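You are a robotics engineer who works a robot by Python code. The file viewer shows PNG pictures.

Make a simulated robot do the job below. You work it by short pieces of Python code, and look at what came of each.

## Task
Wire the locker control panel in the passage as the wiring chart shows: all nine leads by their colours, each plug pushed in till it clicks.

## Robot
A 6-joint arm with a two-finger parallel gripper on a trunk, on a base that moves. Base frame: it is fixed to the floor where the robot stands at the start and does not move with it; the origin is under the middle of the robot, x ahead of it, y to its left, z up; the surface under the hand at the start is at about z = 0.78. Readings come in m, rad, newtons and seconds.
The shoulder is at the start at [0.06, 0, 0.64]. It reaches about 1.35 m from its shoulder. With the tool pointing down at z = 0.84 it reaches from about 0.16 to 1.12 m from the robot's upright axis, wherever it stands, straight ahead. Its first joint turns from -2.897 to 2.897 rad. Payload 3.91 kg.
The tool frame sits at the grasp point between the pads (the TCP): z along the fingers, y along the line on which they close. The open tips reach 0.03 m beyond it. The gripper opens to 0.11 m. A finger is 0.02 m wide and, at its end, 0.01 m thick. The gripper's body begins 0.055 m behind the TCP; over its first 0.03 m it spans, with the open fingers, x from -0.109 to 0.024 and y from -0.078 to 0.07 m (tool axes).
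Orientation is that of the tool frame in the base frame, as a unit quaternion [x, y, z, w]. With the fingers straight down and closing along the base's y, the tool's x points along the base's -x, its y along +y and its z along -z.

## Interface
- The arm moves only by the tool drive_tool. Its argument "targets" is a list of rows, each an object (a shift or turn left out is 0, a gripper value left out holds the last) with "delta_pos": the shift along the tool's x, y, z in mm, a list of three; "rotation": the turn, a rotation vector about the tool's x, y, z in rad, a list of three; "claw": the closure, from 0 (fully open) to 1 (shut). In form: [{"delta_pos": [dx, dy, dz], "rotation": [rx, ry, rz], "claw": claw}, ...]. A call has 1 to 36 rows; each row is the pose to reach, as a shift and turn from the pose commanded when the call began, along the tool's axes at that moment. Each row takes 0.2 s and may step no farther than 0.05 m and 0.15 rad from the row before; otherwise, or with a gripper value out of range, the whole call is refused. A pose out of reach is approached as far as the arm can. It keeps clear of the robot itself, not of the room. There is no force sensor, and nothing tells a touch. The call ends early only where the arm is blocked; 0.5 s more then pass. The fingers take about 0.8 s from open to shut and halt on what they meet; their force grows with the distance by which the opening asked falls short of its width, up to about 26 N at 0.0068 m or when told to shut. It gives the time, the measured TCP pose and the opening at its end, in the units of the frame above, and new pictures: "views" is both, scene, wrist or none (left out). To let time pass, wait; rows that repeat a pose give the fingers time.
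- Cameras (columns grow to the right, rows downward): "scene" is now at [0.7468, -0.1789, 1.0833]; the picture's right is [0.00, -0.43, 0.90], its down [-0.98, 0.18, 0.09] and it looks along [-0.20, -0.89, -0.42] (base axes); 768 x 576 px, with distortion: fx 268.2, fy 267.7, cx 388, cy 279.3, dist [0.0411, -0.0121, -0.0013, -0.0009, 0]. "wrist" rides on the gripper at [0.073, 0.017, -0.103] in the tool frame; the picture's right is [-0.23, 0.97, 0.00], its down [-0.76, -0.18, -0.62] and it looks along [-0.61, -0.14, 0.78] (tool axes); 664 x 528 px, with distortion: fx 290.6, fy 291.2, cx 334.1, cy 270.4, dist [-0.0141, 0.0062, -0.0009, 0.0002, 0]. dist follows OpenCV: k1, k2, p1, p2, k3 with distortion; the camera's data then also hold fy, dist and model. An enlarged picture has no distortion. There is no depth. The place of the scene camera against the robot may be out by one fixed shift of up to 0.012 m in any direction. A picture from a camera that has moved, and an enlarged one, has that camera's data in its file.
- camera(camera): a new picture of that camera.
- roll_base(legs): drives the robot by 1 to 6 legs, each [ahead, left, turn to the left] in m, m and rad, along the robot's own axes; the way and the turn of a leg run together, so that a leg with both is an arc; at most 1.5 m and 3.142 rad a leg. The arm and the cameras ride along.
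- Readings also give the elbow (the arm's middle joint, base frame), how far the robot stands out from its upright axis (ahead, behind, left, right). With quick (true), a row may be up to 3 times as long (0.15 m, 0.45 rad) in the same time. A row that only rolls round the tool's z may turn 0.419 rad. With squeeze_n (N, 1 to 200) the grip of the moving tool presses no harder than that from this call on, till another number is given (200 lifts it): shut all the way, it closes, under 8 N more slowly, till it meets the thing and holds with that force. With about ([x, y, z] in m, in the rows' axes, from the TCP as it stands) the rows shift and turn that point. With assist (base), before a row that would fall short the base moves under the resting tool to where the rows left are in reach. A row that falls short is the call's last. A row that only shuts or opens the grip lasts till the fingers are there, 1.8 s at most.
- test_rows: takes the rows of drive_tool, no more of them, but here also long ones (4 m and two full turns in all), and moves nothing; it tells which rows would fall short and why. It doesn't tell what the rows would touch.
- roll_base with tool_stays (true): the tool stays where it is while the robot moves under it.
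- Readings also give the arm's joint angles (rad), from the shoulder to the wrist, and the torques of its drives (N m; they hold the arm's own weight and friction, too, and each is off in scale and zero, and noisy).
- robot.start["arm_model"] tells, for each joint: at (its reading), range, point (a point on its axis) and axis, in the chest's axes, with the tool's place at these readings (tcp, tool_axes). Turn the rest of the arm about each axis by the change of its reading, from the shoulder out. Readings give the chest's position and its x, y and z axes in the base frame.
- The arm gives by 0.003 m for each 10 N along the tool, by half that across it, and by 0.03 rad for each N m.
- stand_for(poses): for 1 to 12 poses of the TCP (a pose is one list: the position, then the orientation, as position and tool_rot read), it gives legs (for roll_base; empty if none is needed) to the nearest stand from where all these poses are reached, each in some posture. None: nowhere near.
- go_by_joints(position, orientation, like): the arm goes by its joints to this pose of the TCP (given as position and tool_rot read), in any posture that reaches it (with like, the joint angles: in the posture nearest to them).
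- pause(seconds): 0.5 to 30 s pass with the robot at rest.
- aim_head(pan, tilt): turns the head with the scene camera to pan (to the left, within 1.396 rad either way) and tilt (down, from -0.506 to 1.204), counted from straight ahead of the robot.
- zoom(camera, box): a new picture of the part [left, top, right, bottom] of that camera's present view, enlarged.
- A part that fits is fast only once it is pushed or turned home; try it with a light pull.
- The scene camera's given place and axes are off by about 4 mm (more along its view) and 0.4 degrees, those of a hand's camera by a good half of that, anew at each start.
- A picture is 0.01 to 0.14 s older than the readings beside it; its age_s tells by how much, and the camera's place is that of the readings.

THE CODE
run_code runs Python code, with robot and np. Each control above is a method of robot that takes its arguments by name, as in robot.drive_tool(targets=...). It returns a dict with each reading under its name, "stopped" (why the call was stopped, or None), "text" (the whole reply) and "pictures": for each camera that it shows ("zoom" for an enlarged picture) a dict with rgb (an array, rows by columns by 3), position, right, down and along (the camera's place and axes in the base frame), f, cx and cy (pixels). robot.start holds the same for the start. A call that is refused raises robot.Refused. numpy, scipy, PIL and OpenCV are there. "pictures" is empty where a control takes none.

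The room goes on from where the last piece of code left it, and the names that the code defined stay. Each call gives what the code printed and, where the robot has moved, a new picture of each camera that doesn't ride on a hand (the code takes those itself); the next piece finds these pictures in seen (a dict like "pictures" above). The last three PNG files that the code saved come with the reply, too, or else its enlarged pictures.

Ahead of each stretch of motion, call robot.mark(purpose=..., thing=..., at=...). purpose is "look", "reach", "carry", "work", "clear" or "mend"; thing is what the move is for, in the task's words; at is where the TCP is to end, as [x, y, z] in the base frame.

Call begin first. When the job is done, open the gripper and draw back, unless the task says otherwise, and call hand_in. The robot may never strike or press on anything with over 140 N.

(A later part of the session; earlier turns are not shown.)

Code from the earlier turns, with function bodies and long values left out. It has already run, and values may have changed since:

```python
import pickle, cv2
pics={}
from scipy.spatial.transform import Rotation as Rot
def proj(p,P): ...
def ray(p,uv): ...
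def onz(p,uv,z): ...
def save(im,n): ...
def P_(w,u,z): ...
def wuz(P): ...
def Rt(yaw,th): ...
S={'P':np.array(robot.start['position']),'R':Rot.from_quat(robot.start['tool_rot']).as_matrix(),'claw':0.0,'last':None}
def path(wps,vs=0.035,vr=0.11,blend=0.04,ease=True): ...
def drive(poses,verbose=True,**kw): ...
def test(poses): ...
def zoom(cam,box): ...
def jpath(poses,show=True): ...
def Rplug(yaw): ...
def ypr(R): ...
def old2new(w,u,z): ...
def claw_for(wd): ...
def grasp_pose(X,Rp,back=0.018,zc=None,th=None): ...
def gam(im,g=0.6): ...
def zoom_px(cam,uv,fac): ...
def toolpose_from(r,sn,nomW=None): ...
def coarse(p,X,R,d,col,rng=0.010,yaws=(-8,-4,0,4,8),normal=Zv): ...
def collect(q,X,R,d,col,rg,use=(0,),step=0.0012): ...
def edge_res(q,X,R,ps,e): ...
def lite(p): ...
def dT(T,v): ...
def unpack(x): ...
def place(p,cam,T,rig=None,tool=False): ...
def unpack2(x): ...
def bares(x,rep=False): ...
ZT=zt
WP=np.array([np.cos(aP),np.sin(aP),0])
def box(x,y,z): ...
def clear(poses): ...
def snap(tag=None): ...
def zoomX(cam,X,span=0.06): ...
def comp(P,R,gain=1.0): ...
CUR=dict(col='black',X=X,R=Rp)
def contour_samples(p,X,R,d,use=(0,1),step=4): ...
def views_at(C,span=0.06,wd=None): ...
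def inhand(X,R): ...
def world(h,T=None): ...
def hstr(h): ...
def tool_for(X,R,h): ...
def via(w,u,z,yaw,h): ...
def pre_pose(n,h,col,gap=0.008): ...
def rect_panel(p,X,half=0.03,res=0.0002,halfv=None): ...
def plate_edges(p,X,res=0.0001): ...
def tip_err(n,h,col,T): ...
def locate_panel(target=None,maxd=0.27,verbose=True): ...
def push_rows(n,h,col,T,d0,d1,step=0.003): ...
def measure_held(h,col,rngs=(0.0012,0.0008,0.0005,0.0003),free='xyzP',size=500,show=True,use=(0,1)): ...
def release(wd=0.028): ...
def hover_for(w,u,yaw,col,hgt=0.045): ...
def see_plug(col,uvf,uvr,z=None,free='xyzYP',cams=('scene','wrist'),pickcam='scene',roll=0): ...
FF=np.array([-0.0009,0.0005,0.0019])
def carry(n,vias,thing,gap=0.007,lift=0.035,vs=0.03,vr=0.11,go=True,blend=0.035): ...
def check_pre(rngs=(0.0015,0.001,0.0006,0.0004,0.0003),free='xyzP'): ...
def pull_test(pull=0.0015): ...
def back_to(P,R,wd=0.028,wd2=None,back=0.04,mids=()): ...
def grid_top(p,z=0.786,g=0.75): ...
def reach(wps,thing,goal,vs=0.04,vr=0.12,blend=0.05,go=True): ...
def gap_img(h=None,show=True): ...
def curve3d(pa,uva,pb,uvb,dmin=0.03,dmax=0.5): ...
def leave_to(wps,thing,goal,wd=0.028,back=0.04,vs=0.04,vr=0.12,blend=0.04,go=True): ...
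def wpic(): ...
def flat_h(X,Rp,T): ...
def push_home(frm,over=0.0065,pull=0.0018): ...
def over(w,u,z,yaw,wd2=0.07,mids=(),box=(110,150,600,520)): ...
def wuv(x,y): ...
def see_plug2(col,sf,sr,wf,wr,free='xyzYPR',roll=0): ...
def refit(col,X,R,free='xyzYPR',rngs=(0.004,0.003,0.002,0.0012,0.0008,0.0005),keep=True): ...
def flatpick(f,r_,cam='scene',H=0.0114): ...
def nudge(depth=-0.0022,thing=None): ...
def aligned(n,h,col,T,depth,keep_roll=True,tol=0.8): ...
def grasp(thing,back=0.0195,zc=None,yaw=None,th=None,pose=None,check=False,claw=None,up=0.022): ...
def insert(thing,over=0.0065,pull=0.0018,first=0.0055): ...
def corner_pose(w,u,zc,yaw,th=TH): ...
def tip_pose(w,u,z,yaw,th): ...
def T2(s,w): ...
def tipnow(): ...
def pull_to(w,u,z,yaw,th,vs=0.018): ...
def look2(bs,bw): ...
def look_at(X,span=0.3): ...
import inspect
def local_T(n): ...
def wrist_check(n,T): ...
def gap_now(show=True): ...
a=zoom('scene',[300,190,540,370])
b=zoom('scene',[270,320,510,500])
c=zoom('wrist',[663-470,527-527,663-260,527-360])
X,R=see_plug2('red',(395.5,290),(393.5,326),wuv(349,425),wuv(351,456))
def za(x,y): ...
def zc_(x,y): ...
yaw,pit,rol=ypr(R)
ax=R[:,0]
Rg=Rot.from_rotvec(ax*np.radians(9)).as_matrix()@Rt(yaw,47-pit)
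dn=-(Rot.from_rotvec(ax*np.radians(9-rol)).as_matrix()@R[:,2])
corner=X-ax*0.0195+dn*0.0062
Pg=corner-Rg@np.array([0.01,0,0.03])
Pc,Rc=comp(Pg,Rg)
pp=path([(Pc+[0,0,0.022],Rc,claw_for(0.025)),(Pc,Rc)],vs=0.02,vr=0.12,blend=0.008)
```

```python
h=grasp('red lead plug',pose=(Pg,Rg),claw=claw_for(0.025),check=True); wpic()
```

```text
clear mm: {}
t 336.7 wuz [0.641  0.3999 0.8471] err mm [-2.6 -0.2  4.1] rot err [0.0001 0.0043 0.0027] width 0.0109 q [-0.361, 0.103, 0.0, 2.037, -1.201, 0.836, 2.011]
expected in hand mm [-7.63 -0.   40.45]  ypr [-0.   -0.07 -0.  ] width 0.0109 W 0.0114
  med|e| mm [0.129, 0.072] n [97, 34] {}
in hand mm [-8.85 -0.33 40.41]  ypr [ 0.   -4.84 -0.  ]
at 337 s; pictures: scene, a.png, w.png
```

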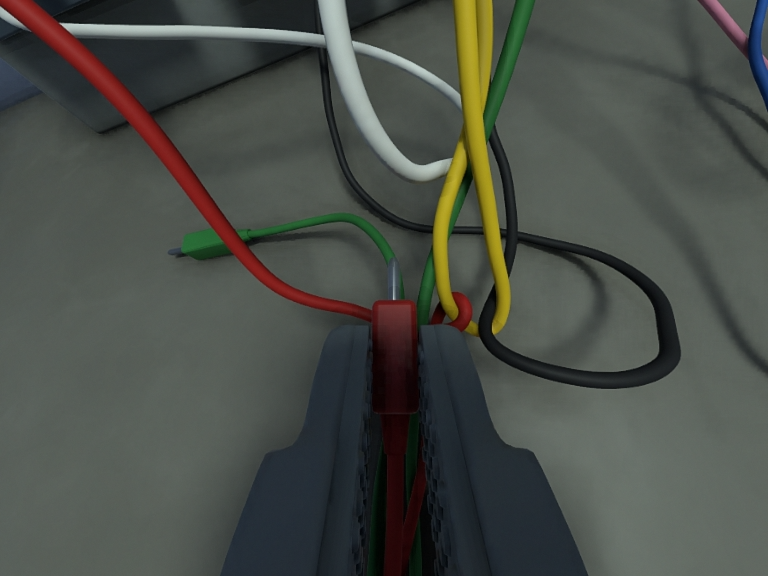

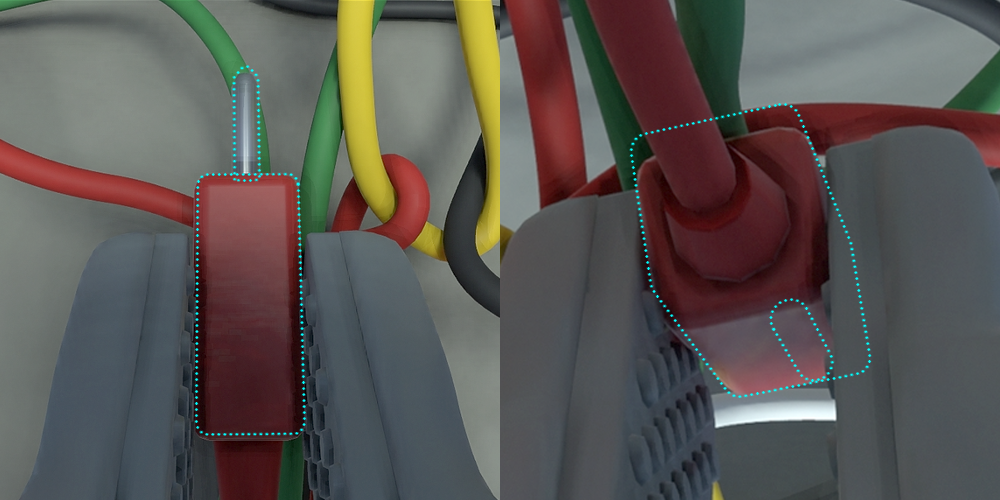

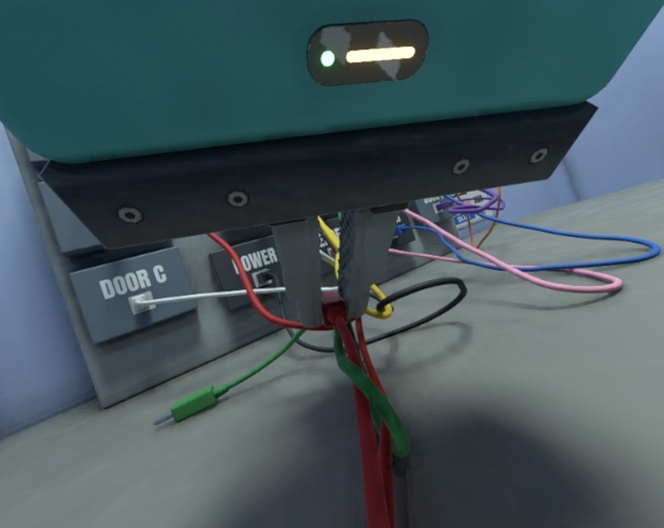

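```python
h=flat_h(X,R,S['T']); CUR['h']=h
Pp,Rpp=pre_pose('3',h,'red',0.007)
pp=path([(S['P']+[0,0,0.05],S['R']),via(0.69,0.335,1.0,-10,h)],vs=0.022,vr=0.1); jpath(pp); clear(pp); t=test(pp); print(t)
robot.mark(purpose='carry',thing='red lead plug to socket 3',at=Pp.tolist()); r=drive(pp); print(r['joint torques']); snap(); wpic()
h,vs=measure_held(h,'red',rngs=(0.003,0.002,0.0012,0.0008,0.0005))
```

```text
rows 11 end q [-0.23 -0.03  1.82 -0.76  0.89  1.18] margin [2.5  1.43 0.54 1.67 1.12 1.01] max step [0.02 0.02 0.02 0.05 0.01 0.1 ] min|q6| 0.84
clear mm: {}
every row is in reach
t 339.6 wuz [0.6559 0.3396 1.0245] err mm [ 0.1 -1.4  2.5] rot err [0.0028 0.0013 0.0063] width 0.0109 q [-0.232, -0.047, 0.0, 1.827, -0.756, 0.885, 1.168]
[-1.26, -23.03, 0.77, -20.36, -0.96, -0.35, -0.15]
  med|e| mm [0.131, 0.045] n [91, 28] {}
in hand mm [-8.56 -0.27 40.26]  ypr [ 0.   -0.64  0.  ]
at 340 s; pictures: scene, w.png, a.png
```

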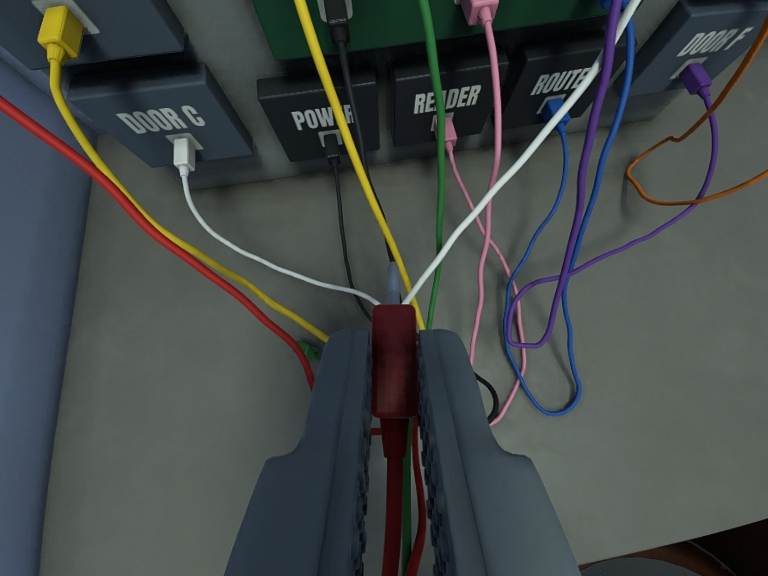

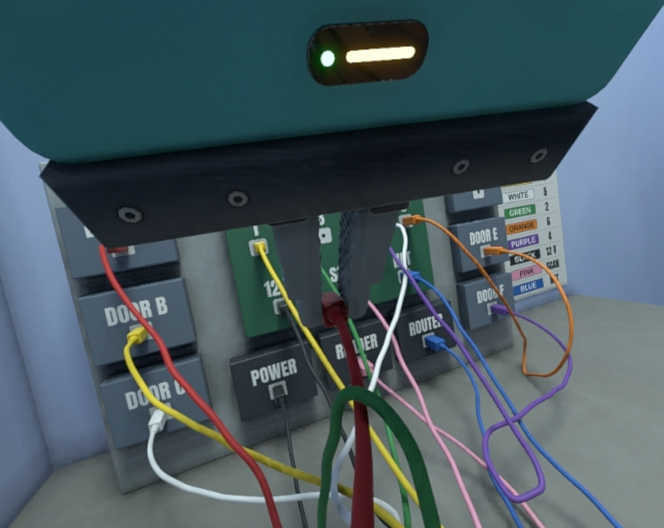

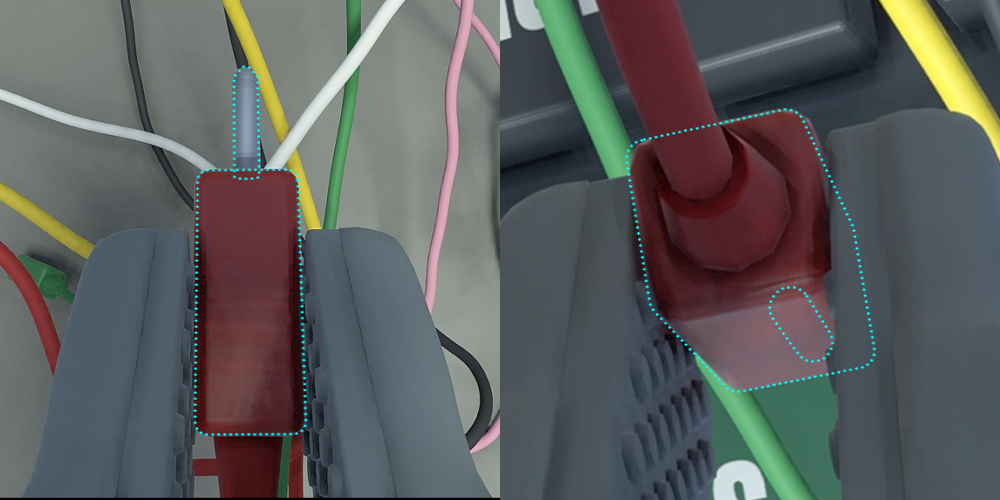

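```python
snap('r4'); sn=S['snap']
a=zoom('scene',[250,290,410,410]); b=zoom('scene',[290,410,510,575]); c=zoom('wrist',[663-480,0,663-250,527-345])
save(gam(a['rgb'],0.55),'a.png'); save(gam(b['rgb'],0.5),'b.png'); save(gam(c['rgb'],0.55)[::-1,::-1],'c.png')
print(wuz(onz(sn['scene'],(308,348),ZT+0.006)))
print(wuz(sn['wrist']['position']),wuz(sn['scene']['position']))
```

```text
[0.7014 0.4201 0.7867]
[0.5343 0.378  1.0419] [0.6763 0.3374 1.0789]
at 340 s; pictures: a.png, b.png, c.png
```

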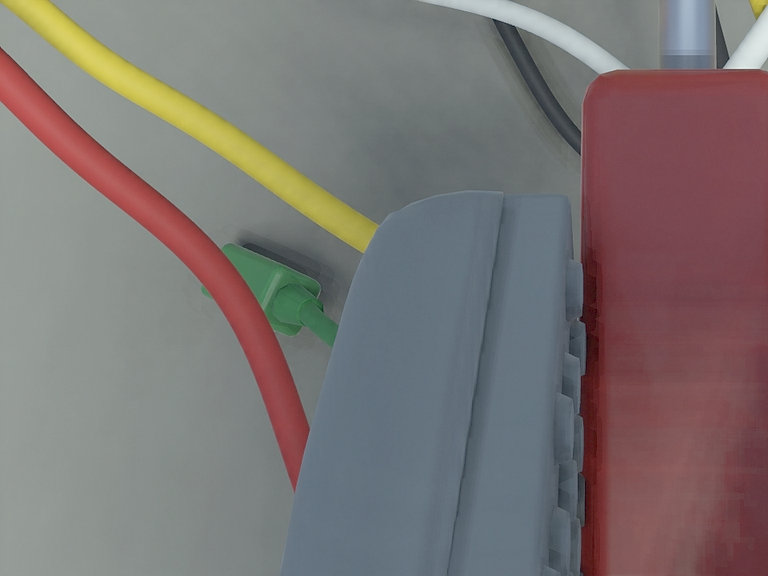

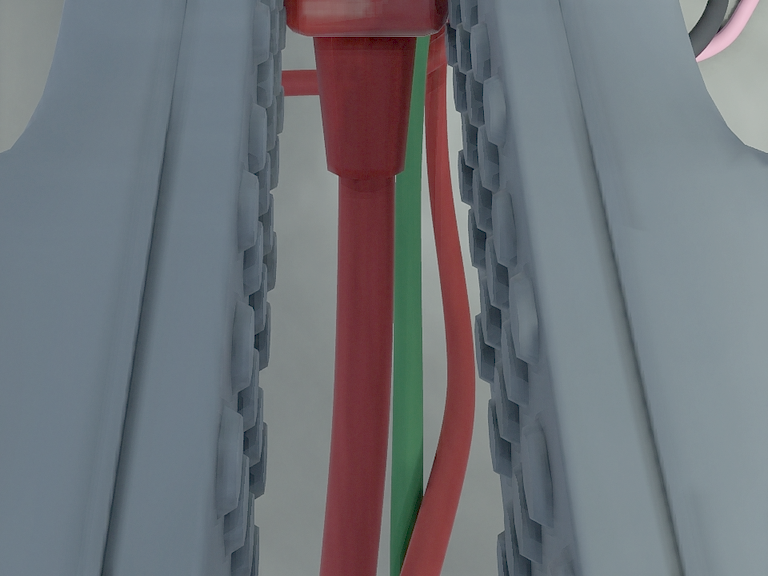

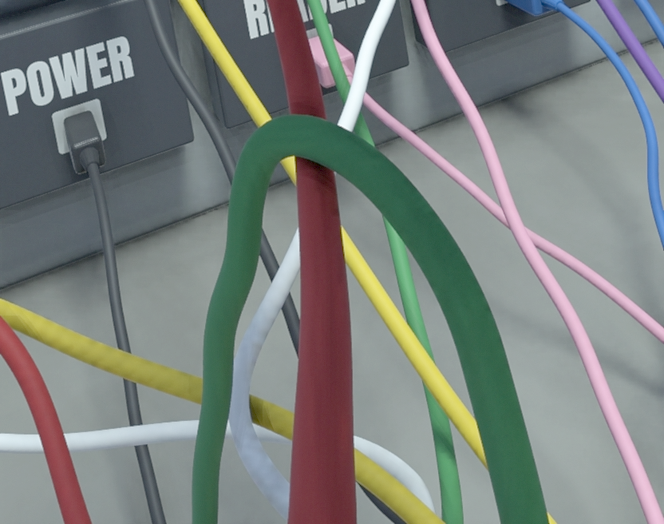

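```python
CUR['h']=h
def viap(w,u,z,yaw,up,h): return tool_for(P_(w,u,z),Rplug(yaw)@Rot.from_rotvec([0,-np.radians(up),0]).as_matrix(),h)
P1,R1=viap(0.735,0.315,1.025,-8,38,h)
pp=path([(P1,R1)],vs=0.022,vr=0.09); jpath(pp); clear(pp); t=test(pp); print(t); print(wuz(P1),wuz(P1+R1@np.array([0.073,0.017,-0.103])))
```

```text
rows 9 end q [-0.22 -0.02  2.04 -1.87  0.82  2.09] margin [2.62 1.42 0.53 0.99 1.15 0.91] max step [0.01 0.01 0.03 0.16 0.04 0.13] min|q6| 0.76
clear mm: {}
every row is in reach
[0.6945 0.321  1.0204] [0.5883 0.3531 0.9579]
at 340 s; pictures: scene
```

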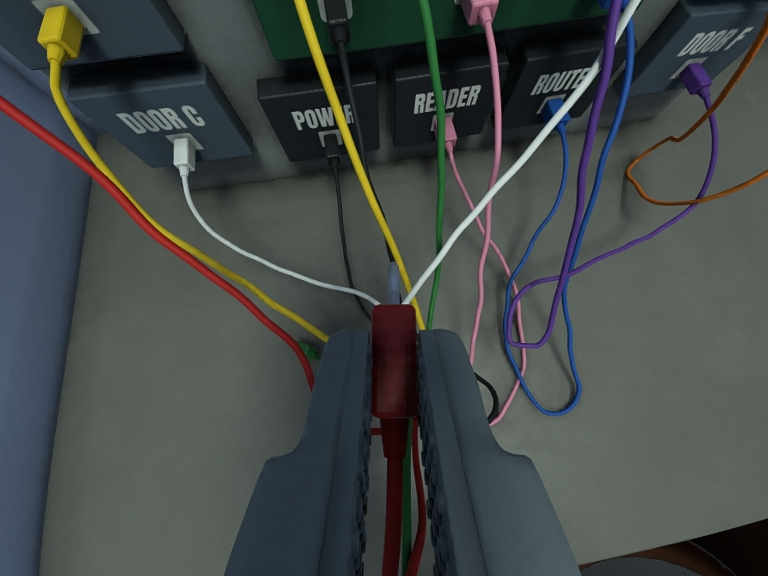

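```python
P1,R1=viap(0.745,0.305,1.035,-8,34,h)
pp=path([(P1,R1)],vs=0.022,vr=0.09); t=test(pp); print(t)
robot.mark(purpose='mend',thing='green lead riding on the red lead',at=P1.tolist())
r=drive(pp); print(r['joint torques']); snap(); wpic()
```

```text
every row is in reach
t 341.7 wuz [0.7033 0.3097 1.0347] err mm [-1.  -1.3  1.4] rot err [ 0.0023 -0.0001  0.0017] width 0.0109 q [-0.197, -0.045, 0.0, 2.002, -1.744, 0.749, 1.962]
[-0.09, -22.49, 1.18, -21.25, -0.69, 0.71, -0.16]
at 342 s; pictures: scene, w.png
```

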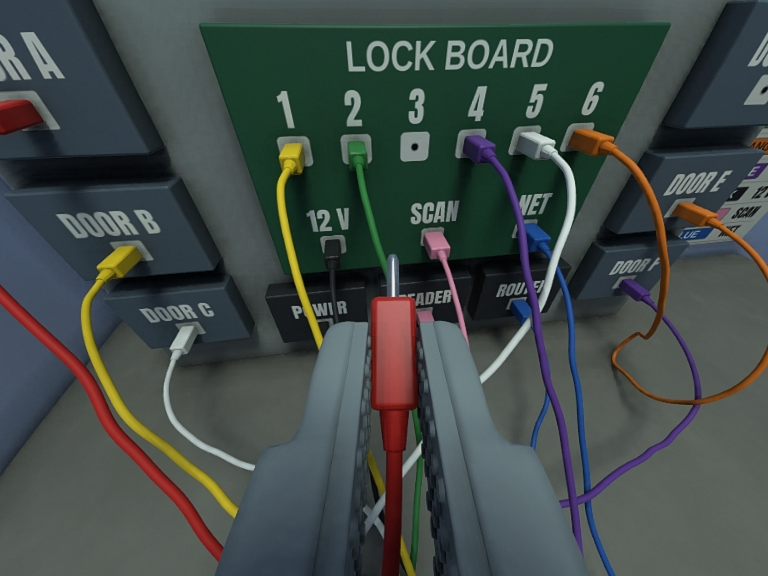

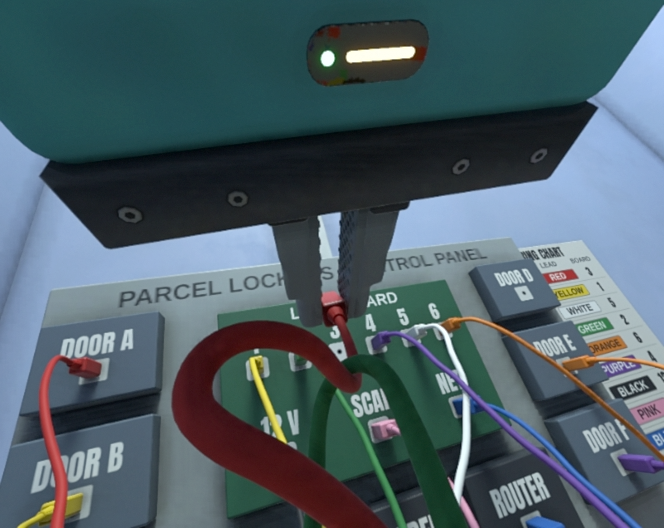

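```python
P1,R1=viap(0.742,0.312,1.118,-8,48,h)
pp=path([(P1,R1)],vs=0.018,vr=0.09); jpath(pp); clear(pp); t=test(pp); print(t)
if t.startswith('every'):
    robot.mark(purpose='mend',thing='green lead riding on the red lead',at=P1.tolist())
    r=drive(pp); print(r['joint torques']); snap(); wpic()
```

```text
rows 6 end q [-0.21 -0.04  1.96 -2.    0.86  2.11] margin [2.65 1.43 0.57 0.86 1.14 0.89] max step [0.   0.01 0.01 0.06 0.02 0.03] min|q6| 0.76
clear mm: {}
every row is in reach
t 343.6 wuz [0.7022 0.3164 1.1072] err mm [-0.8 -1.4  0.8] rot err [0.0005 0.0027 0.0035] width 0.0109 q [-0.211, -0.056, 0.0, 1.967, -1.993, 0.859, 2.103]
[-0.72, -23.0, -0.56, -20.75, -0.93, 0.89, -0.21]
at 344 s; pictures: scene, w.png
```

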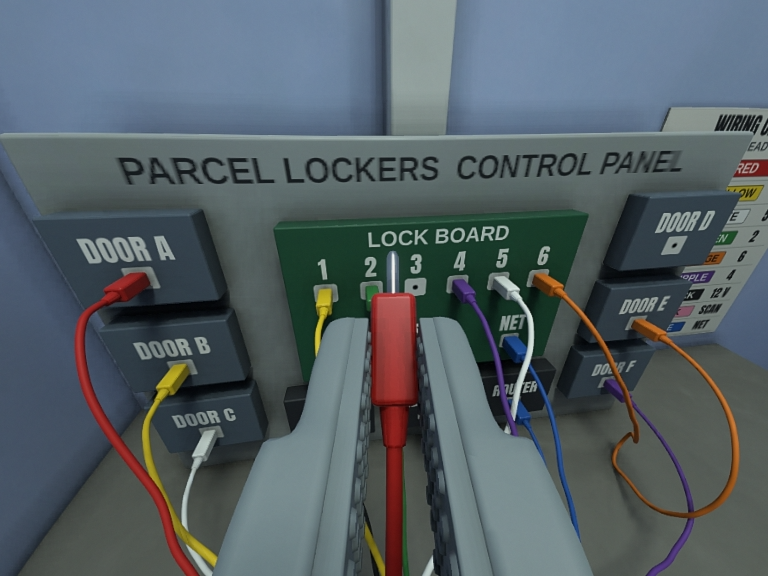

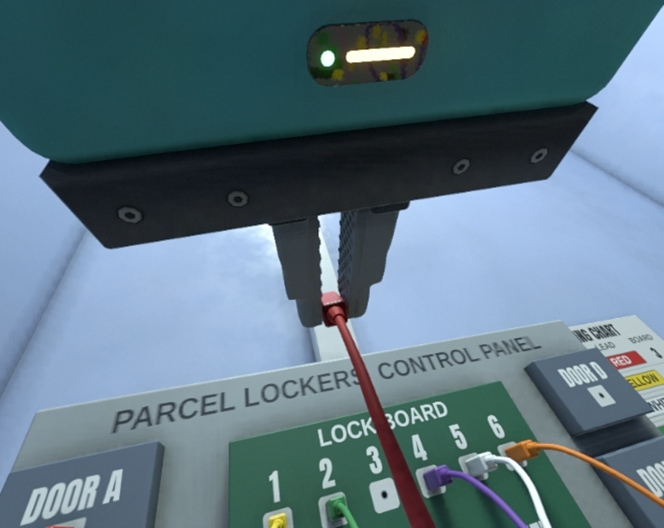

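```python
Pp,Rpp=pre_pose('3',h,'red',0.007); Pp=Pp-P_(*FF)
pp=path([viap(0.80,0.275,1.065,-2,8,h),(Pp-WP*0.02,Rpp),(Pp,Rpp)],vs=0.025,vr=0.10,blend=0.025); jpath(pp); clear(pp); t=test(pp); print(t)
if t.startswith('every'):
    robot.mark(purpose='carry',thing='red lead plug to socket 3',at=Pp.tolist())
    r=drive(pp); print(r['joint torques']); snap(); wpic(); CUR['n']='3'; check_pre()
```

```text
rows 12 end q [ 0.05  0.15  1.54 -0.4   0.71  0.56] margin [2.66 1.42 0.62 0.92 1.19 0.94] max step [0.03 0.04 0.05 0.22 0.08 0.22] min|q6| 0.59
clear mm: {'fingers': {'panel': 27}, 'head': {'panel': 22}}
every row is in reach
t 347.2 wuz [0.8401 0.2643 1.058 ] err mm [-2.3 -0.5  1.1] rot err [ 0.0053 -0.0027  0.0024] width 0.0109 q [0.054, 0.138, 0.0, 1.552, -0.393, 0.71, 0.559]
[-0.44, -34.97, 0.38, -21.86, -0.25, -0.95, -0.18]
  med|e| mm [0.13, 0.046] n [88, 30] {}
in hand mm [-8.48 -0.13 40.32]  ypr [ 0.   -0.65  0.  ]
   scene 3 off [-0.71 -0.63] size 21.02 19.12 q 1.0 ok
  pose corr mm [0.24 0.68 0.08] mrad [ 0.1 -0.1  0.3] n 1 max res 0.1
  tip to socket mm (in, left, up) [-7.65  0.41 -0.99] ypr [ 0.14 -0.06  0.33]
at 347 s; pictures: scene, w.png, a.png
```

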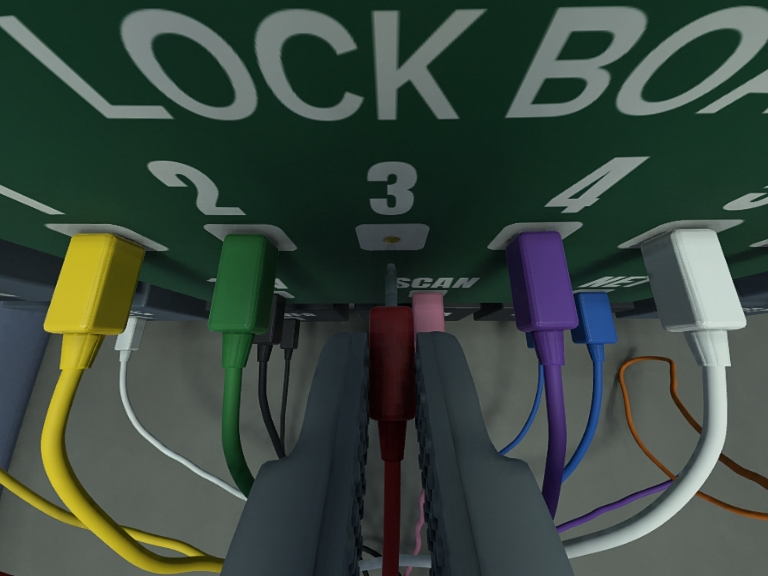

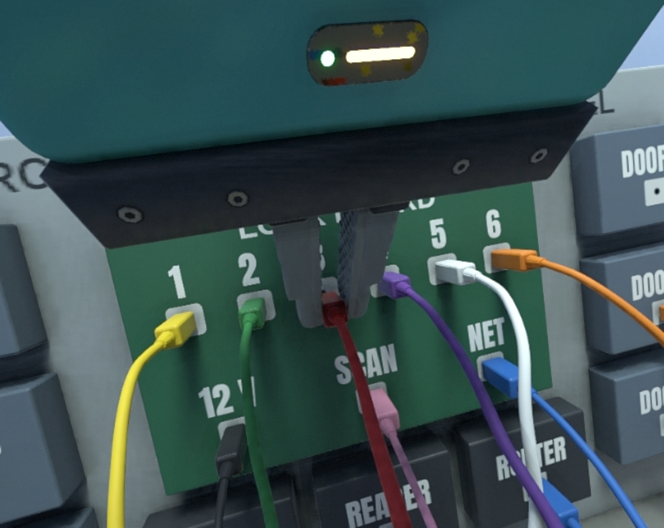

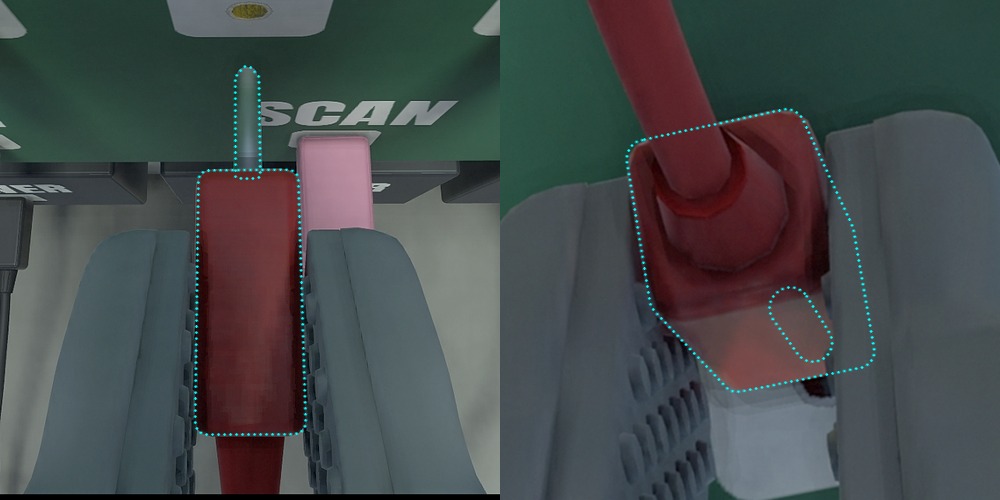

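```python
wrist_check('3',CUR['T'])
```

```text
at 347 s; pictures: b.png
```

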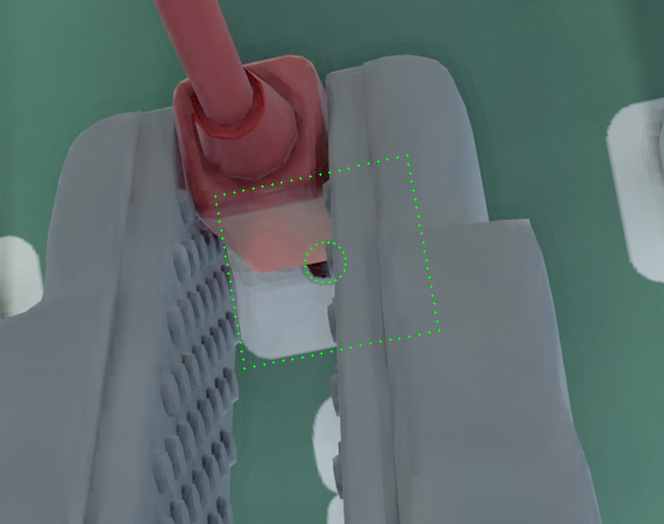

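```python
CUR['T']=(CUR['T'][0]+P_(-0.0002,0,0.00045),CUR['T'][1]); CUR['corr']=CUR['T'][0]-S['T'][0]
print(insert('red plug into socket 3')); wpic()
```

```text
t 348.4 wuz [0.8525 0.2644 1.0597] err mm [-3.2 -0.   2.2] rot err [ 0.006  -0.0025  0.0006] width 0.0109 q [0.061, 0.157, 0.0, 1.524, -0.384, 0.716, 0.546]
  depth by reading mm 4.05
t 349.6 wuz [0.8628 0.2635 1.0594] err mm [-7.6 -1.   1.9] rot err [ 0.0033  0.0144 -0.0014] width 0.0109 q [0.068, 0.18, 0.0, 1.492, -0.365, 0.737, 0.525]
  med|e| mm [0.087, 0.028] n [44, 30] {}
in hand mm [-8.49 -0.12 40.23]  ypr [ 0.   -0.78  0.  ]
  pose corr mm [0. 0. 0.] mrad [0. 0. 0.] n 0 max res None
  tip to socket mm (in, left, up) [14.09  0.05  0.36] ypr [-0.04  0.84  0.2 ]
  GAP mm -0.09 torques [2.92, -32.28, -0.24, -27.33, -1.61, -5.18, -0.21]
  face ahead of the plug body, mm (left, right): [[0.15], [0.15]]
t 350.7 wuz [0.8621 0.2641 1.0599] err mm [ 0.1 -0.3  2.4] rot err [ 0.0042 -0.0029 -0.0002] width 0.0109 q [0.065, 0.169, 0.0, 1.508, -0.38, 0.714, 0.539]
  med|e| mm [0.089, 0.044] n [44, 30] {}
in hand mm [-8.47 -0.1  40.23]  ypr [ 0.   -0.69  0.  ]
  pose corr mm [0. 0. 0.] mrad [0. 0. 0.] n 0 max res None
  tip to socket mm (in, left, up) [14.02 -0.06  1.02] ypr [ 0.02 -0.15  0.33]
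  GAP mm -0.02 torques [-1.42, -38.95, -0.92, -20.76, -0.17, -0.41, -0.13]
  face ahead of the plug body, mm (left, right): [[0.2], [0.2]]
DONE 3
True
at 351 s; pictures: scene, g.png, w.png
```

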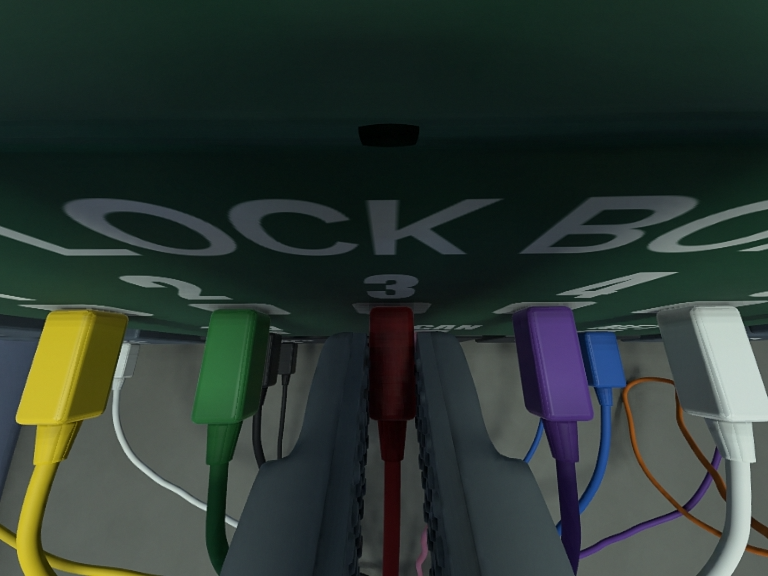

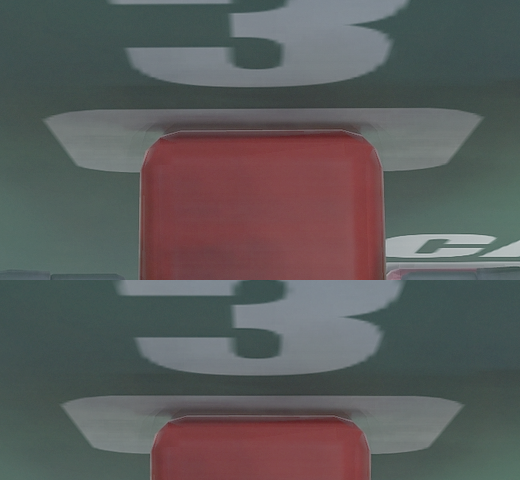

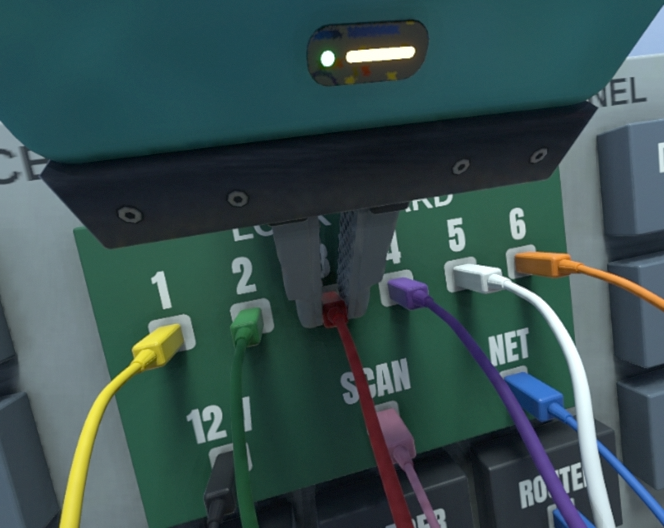

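```python
r=leave_to([(P_(0.73,0.30,1.115),Rt(-3,47)),(P_(0.63,0.40,1.085),Rt(-8,47)),(P_(0.60,0.43,1.03),Rt(-10,47))],'green lead plug',P_(0.65,0.41,0.81),wd=0.026,vs=0.04); wpic()
```

```text
rows 11 end q [-0.41 -0.    1.78 -0.8   1.02  1.31] margin [2.45 1.45 0.79 2.06 0.99 1.69] max step [0.07 0.05 0.04 0.06 0.04 0.1 ] min|q6| 0.74
clear mm: {}
every row is in reach
t 355.2 wuz [0.5981 0.4307 1.032 ] err mm [-1.9  0.7  2. ] rot err [ 0.0005 -0.0004  0.0027] width 0.0258 q [-0.417, -0.017, 0.0, 1.78, -0.808, 1.028, 1.316]
at 355 s; pictures: scene, w.png
```

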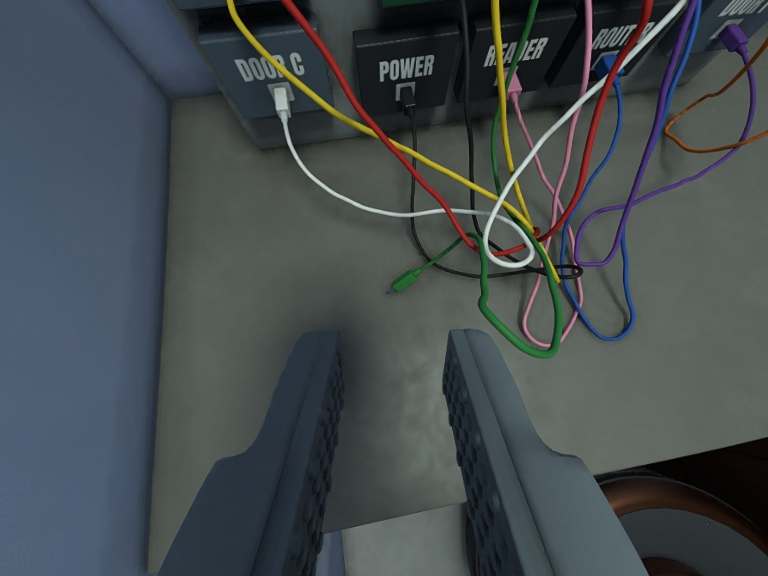

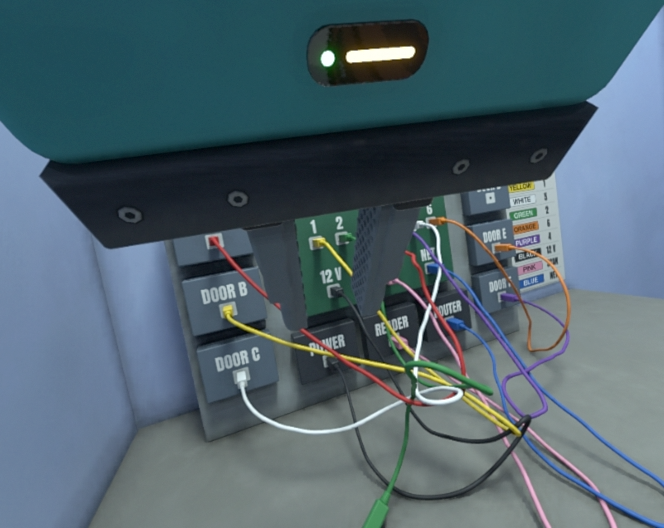

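```python
snap('g1'); sn=S['snap']
a=zoom('scene',[430,150,630,300]); b=zoom('scene',[370,190,610,370]); c=zoom('wrist',[663-545,527-455,663-365,527-312])
save(gam(a['rgb'],0.55),'a.png'); save(gam(b['rgb'],0.55),'b.png'); save(gam(c['rgb'],0.55)[::-1,::-1],'c.png')
```

```text
at 355 s; pictures: a.png, b.png, c.png
```

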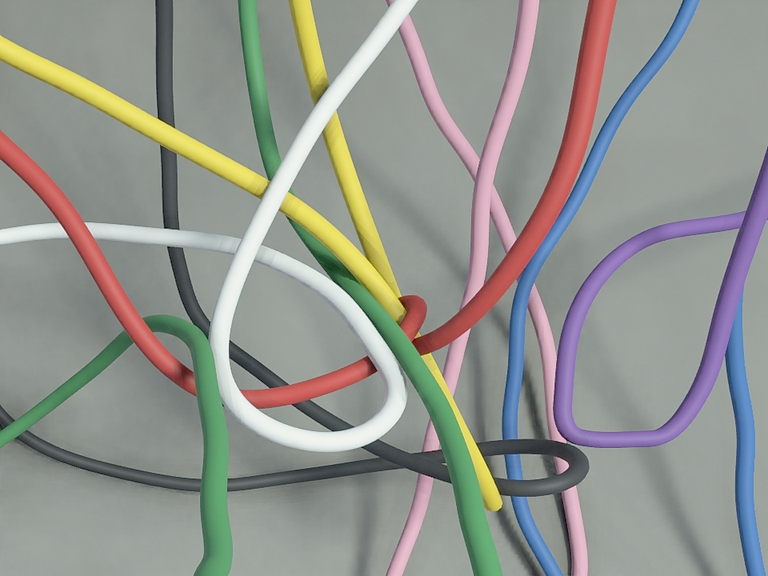

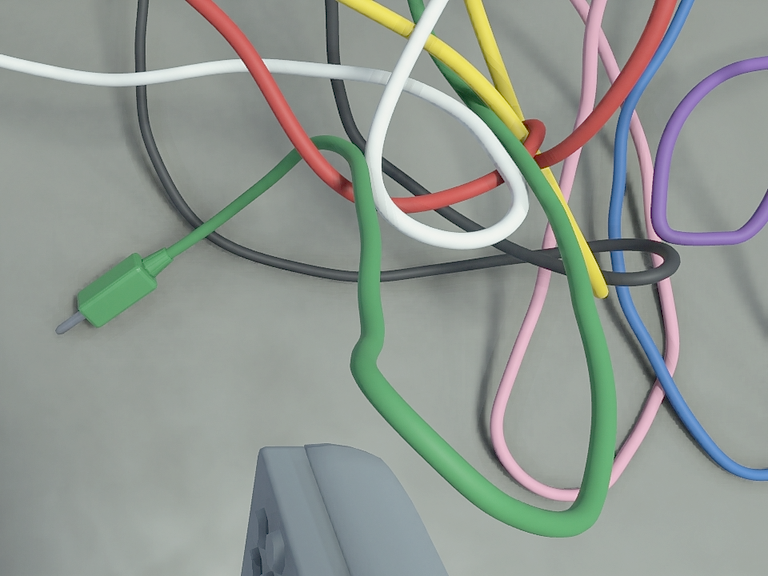

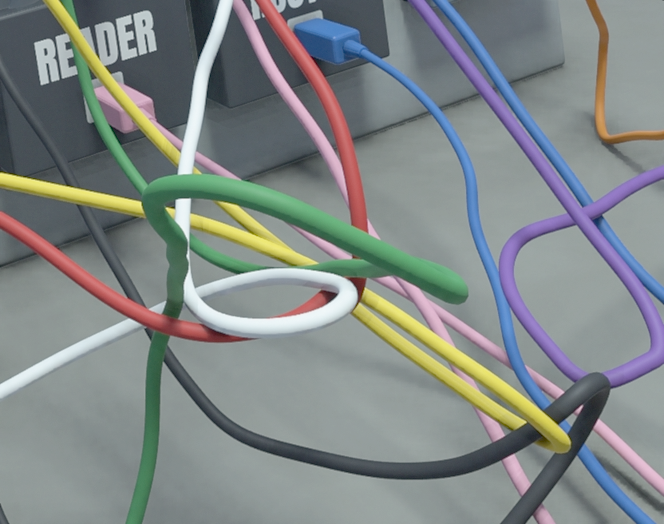

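```python
def sa(x,y): return (430+x*200/768,150+y*150/576)
def sb(x,y): return (370+x*240/768,190+y*180/576)
def wc(x,y): return (365+x*180/664,312+y*143/524)
# epipolar picture: draw the scene picks' rays in the wrist zoom
zs=zoom('wrist',[663-545,0,663-300,527-333]); zs=place(zs,'wrist',S['T'])
picks=[(497,120),(494,160),sa(285,205),sa(340,270),sa(410,355),sb(570,250),sb(602,380),sb(595,490),sb(560,523),sb(450,465),sb(365,365),sb(370,280),sb(365,195),sb(325,143),sb(300,155),sb(230,210),sb(160,260),sb(143,268),sb(90,312),sb(60,330)]
im=gam(zs['rgb'],0.55).copy()
for i,p in enumerate(picks):
    s=np.linspace(0.1,0.36,60); Xs=sn['scene']['position']+ray(sn['scene'],np.array(p,float))*s[:,None]; Xs=Xs[Xs[:,2]>ZT]; q=proj(zs,Xs)
    cv2.polylines(im,[q.round().astype(np.int32)],False,(255,0,255),1)
save(im[::-1,::-1],'a.png')
wcurve=[(392,335),wc(85,110),wc(140,185),wc(200,248),wc(260,265),wc(330,265),wc(400,268),wc(462,290),wc(400,265),wc(300,215),wc(210,190),wc(160,190),wc(153,205),wc(176,250),wc(170,310),wc(157,345),wc(150,430),wc(137,520),(391,487),(385,500),(378,514),(371,526)]
segs=[(0,2,0,3),(2,5,2,7),(5,9,6,8),(9,10,7,11),(10,13,10,16),(13,18,14,22)]
for a,b,c,d in segs:
    print(np.round(curve3d(sn['scene'],picks[a:b],sn['wrist'],[wuv(*p) for p in wcurve[c:d]],dmin=0.08,dmax=0.4),3))
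```

```text
[[0.853 0.262 0.843 0.025]
 [0.773 0.304 0.882 0.003]]
[[0.731 0.305 0.877 0.062]
 [0.711 0.301 0.882 0.085]
 [0.685 0.3   0.894 0.091]]
[[0.66  0.307 0.906 1.797]
 [0.631 0.321 0.922 0.049]
 [0.612 0.339 0.937 0.079]
 [0.609 0.351 0.946 0.142]]
[[0.62  0.371 0.96  0.082]]
[[0.637 0.377 0.955 0.017]
 [0.652 0.369 0.946 0.1  ]
 [0.678 0.351 0.915 0.083]]
[[0.707 0.341 0.879 0.051]
 [0.71  0.343 0.864 0.009]
 [0.711 0.356 0.826 0.091]
 [0.705 0.377 0.804 0.088]
 [0.706 0.383 0.797 0.09 ]]
at 355 s; pictures: a.png
```

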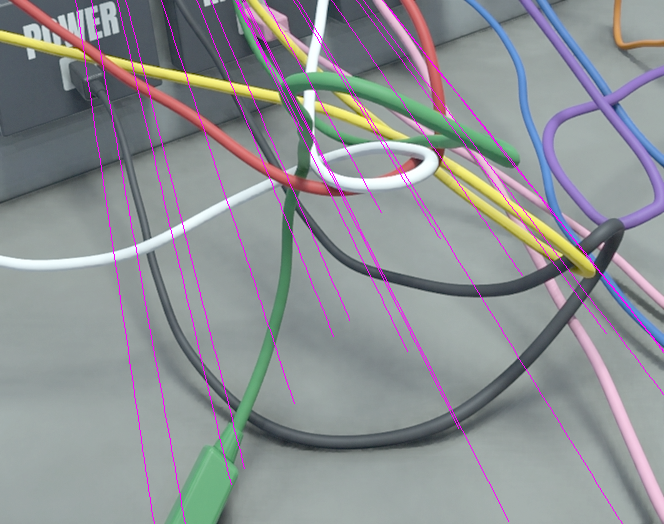

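```python
print('white'); print(np.round(curve3d(sn['scene'],[sa(300,155),sa(245,255),sa(222,340),sa(240,405),sa(320,442),sa(398,400)],sn['wrist'],[wuv(*wc(*p)) for p in [(225,0),(195,120),(184,200),(184,270),(200,305),(235,324),(290,327),(335,315),(350,292)]],dmin=0.08,dmax=0.4),3))
print('red'); print(np.round(curve3d(sn['scene'],[sa(20,155),sa(95,250),sa(140,335),sa(190,383),sa(260,398),sa(370,365)],sn['wrist'],[wuv(*wc(*p)) for p in [(0,220),(60,265),(130,310),(190,332),(240,335),(300,315),(335,295)]],dmin=0.08,dmax=0.4),3))
print('green'); g=curve3d(sn['scene'],[sb(364,365),sb(372,335),sb(368,290),sb(371,250),sb(365,200),sb(355,160),sb(325,143)],sn['wrist'],[wuv(*wc(*p)) for p in [(175,187),(155,195),(155,212),(172,240),(178,262),(175,295),(166,320),(157,345),(153,380)]],dmin=0.08,dmax=0.4); print(np.round(g,3))
```

```text
white
[[0.783 0.256 0.81  0.067]
 [0.729 0.308 0.86  0.008]
 [0.691 0.341 0.905 0.053]
 [0.67  0.352 0.927 0.077]
 [0.67  0.325 0.896 0.073]
 [0.655 0.351 0.966 0.168]]
red
[[0.737 0.37  0.906 2.754]
 [0.719 0.357 0.895 0.088]
 [0.699 0.352 0.893 0.05 ]
 [0.688 0.344 0.89  0.076]
 [0.683 0.33  0.889 0.126]
 [0.687 0.304 0.886 0.096]]
green
[[0.637 0.377 0.955 0.097]
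 [0.642 0.374 0.953 0.154]
 [0.651 0.37  0.947 0.065]
 [0.659 0.365 0.941 0.05 ]
 [0.677 0.351 0.914 0.07 ]
 [0.693 0.343 0.897 0.086]
 [0.707 0.341 0.879 0.073]]
at 355 s; pictures: none, as the robot has not moved
```

```python
Ph,Rh=tip_pose(0.655,0.368,0.98,-33,15); Pg,_=tip_pose(0.663,0.362,0.935,-33,15)
r=reach([(Ph,Rh,claw_for(0.024))],'green lead',Pg,vs=0.03,vr=0.11); wpic()
```

```text
rows 8 end q [-0.18  0.13  1.56 -0.25  1.35  1.21] margin [2.47 1.47 0.8  2.11 0.65 1.7 ] max step [0.04 0.02 0.03 0.09 0.05 0.03] min|q6| 1.04
clear mm: {}
every row is in reach
t 357.8 wuz [0.6508 0.369  1.0075] err mm [-2.8  0.1  2.1] rot err [0.0019 0.0017 0.0025] width 0.0251 q [-0.178, 0.113, 0.0, 1.569, -0.243, 1.356, 1.206]
at 358 s; pictures: scene, w.png
```

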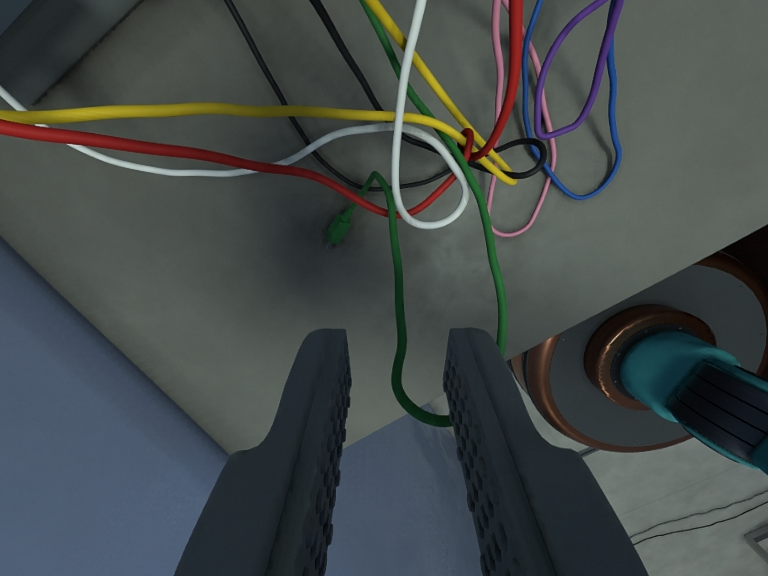

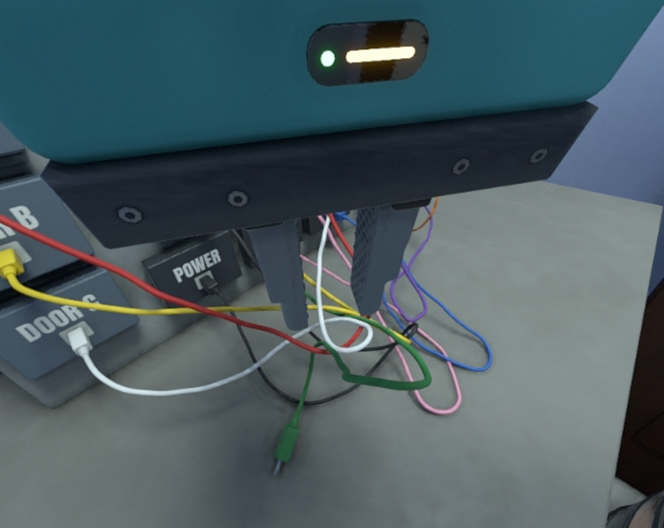

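```python
old=pics['sg1']; now=S['snap']['scene']
oc=[sb(*p) for p in [(450,465),(400,415),(370,380),(364,362),(372,335),(368,290),(371,250),(365,200),(355,160),(325,143)]]
g=curve3d(now,[(392,215),(395,245),(398,275),(400,305),(402,335),(399,365),(398,390),(415,412)],old,oc,dmin=0.06,dmax=0.25); print(np.round(g,4))
T=S['T']
for row in g: print(np.round(T[1].T@(P_(*row[:3])-T[0])*1000,1))
print([np.round(np.array([663,527])-proj(S['snap']['wrist'],P_(*row[:3]))) for row in g])
```

```text
[[0.6879 0.3457 0.9025 0.0803]
 [0.6759 0.3519 0.9154 0.0886]
 [0.6649 0.3576 0.9255 0.1385]
 [0.6545 0.3635 0.9325 0.1165]
 [0.6456 0.3686 0.941  0.1342]
 [0.6394 0.3745 0.9501 0.048 ]
 [0.635  0.3781 0.9577 0.0992]
 [0.6268 0.3761 0.9622 0.1396]]
[-13.9   0.2 112.2]
[-4.2 -1.1 96.3]
[ 5.1 -2.2 83.4]
[14.9 -2.9 73.6]
[22.6 -3.4 62.7]
[28.5 -1.8 51.8]
[31.9 -1.2 43. ]
[36.4 -7.2 37.1]
[array([325., 343.]), array([330., 346.]), array([335., 352.]), array([340., 361.]), array([345., 367.]), array([345., 372.]), array([347., 374.]), array([362., 377.])]
at 358 s; pictures: none, as the robot has not moved
```

```python
Rg=Rt(-32,15); Pg=P_(0.660,0.3603,0.929)-Rg@np.array([0,0,0.018]); Pc,Rc=comp(Pg,Rg)
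pp=path([(Pc,Rc,claw_for(0.02))],vs=0.02,vr=0.1); clear(pp)
robot.mark(purpose='reach',thing='green lead',at=Pg.tolist())
r=drive(pp+[(Pc,Rc,1.0)]); snap(); wpic()
```

```text
clear mm: {}
t 359.9 wuz [0.6563 0.3634 0.9455] err mm [-1.1 -0.1  1.1] rot err [ 0.0037 -0.0017 -0.0025] width 0.0028 q [-0.171, 0.122, 0.0, 1.67, -0.255, 1.243, 1.218]
at 360 s; pictures: scene, w.png
```

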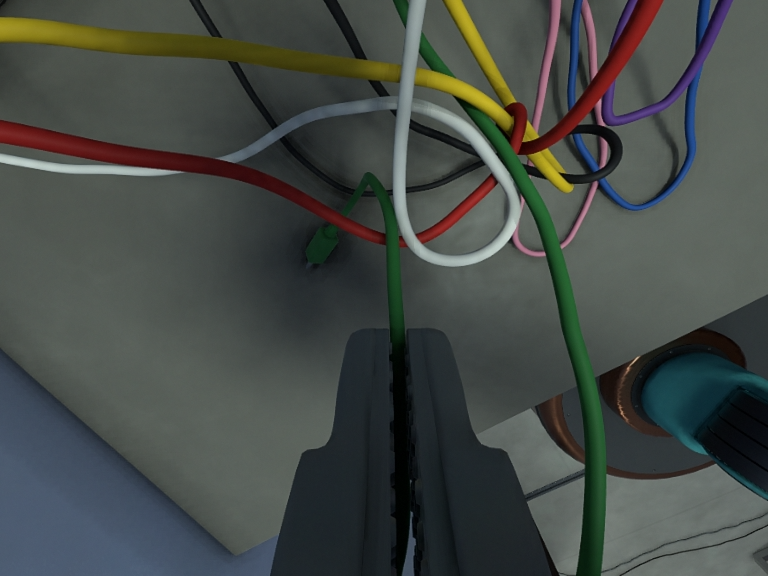

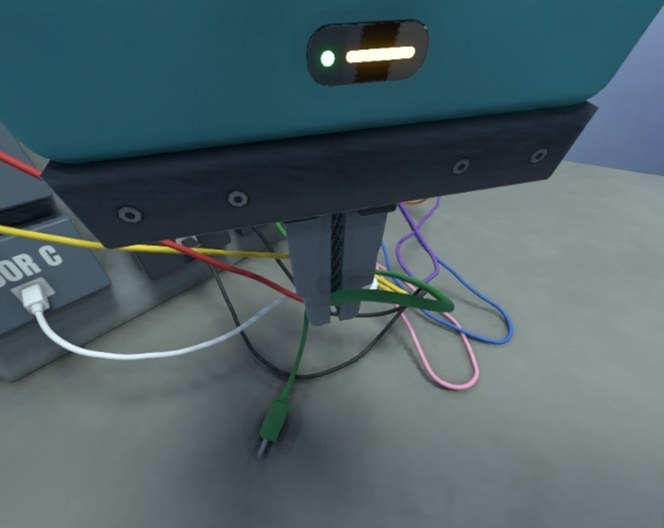

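```python
def pinch_pose(w,u,z,yaw,th=15):
    R=Rt(yaw,th); return P_(w,u,z)-R@np.array([0,0,0.018]),R
pp=path([pinch_pose(0.675,0.362,1.0,-25),pinch_pose(0.675,0.37,1.095,-10)],vs=0.02,vr=0.08); jpath(pp); clear(pp); t=test(pp); print(t)
if t.startswith('every'):
    robot.mark(purpose='carry',thing='green lead, its plug out of the tangle',at=pinch_pose(0.555,0.37,0.80,45)[0].tolist())
    r=drive(pp); print(r['joint torques']); snap(); wpic()
```

```text
rows 10 end q [-0.15  0.14  1.36 -0.18  1.46  0.74] margin [2.7  1.6  0.92 2.61 0.55 1.81] max step [0.   0.01 0.04 0.01 0.03 0.06] min|q6| 1.25
clear mm: {}
every row is in reach
t 362.3 wuz [0.6694 0.3709 1.1137] err mm [-1.   0.1  1.3] rot err [-0.0004  0.0018 -0.0006] width 0.0028 q [-0.15, 0.124, 0.0, 1.361, -0.175, 1.461, 0.74]
[-0.05, -32.87, 0.58, -20.12, -0.29, -0.26, -0.15]
at 363 s; pictures: scene, w.png
```

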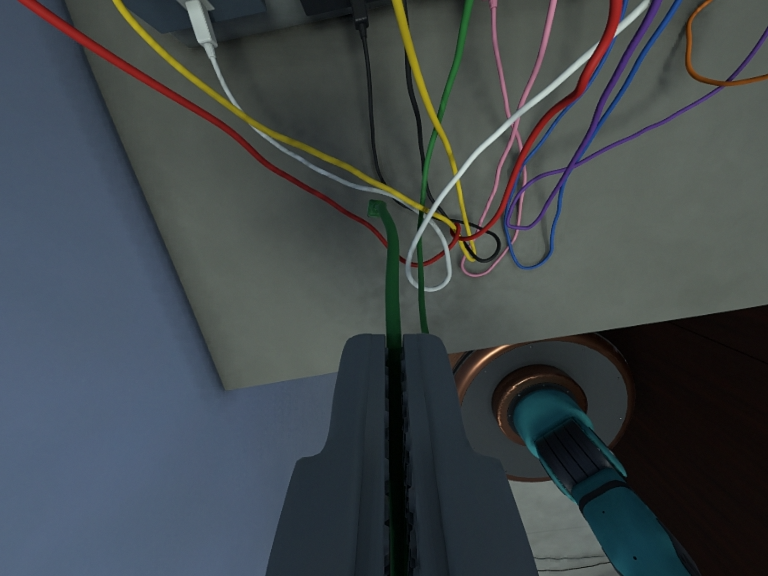

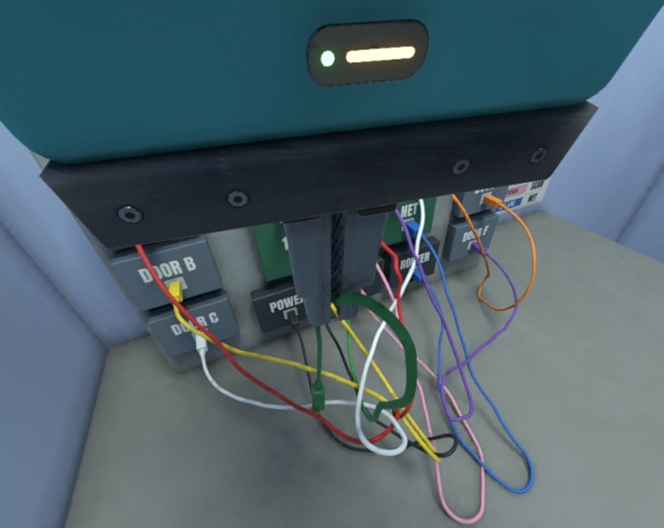

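```python
snap('g2'); sn=S['snap']
a=zoom('scene',[340,170,520,305]); c=zoom('wrist',[663-470,527-480,663-280,527-330])
save(gam(a['rgb'],0.55),'a.png'); save(gam(c['rgb'],0.55)[::-1,::-1],'c.png')
print(T2((375,208),(318,397)))
```

```text
(array([0.7171, 0.3743, 0.9249]), [array([-0.2, -0. ]), array([-0.1,  0. ])])
at 363 s; pictures: a.png, c.png
```

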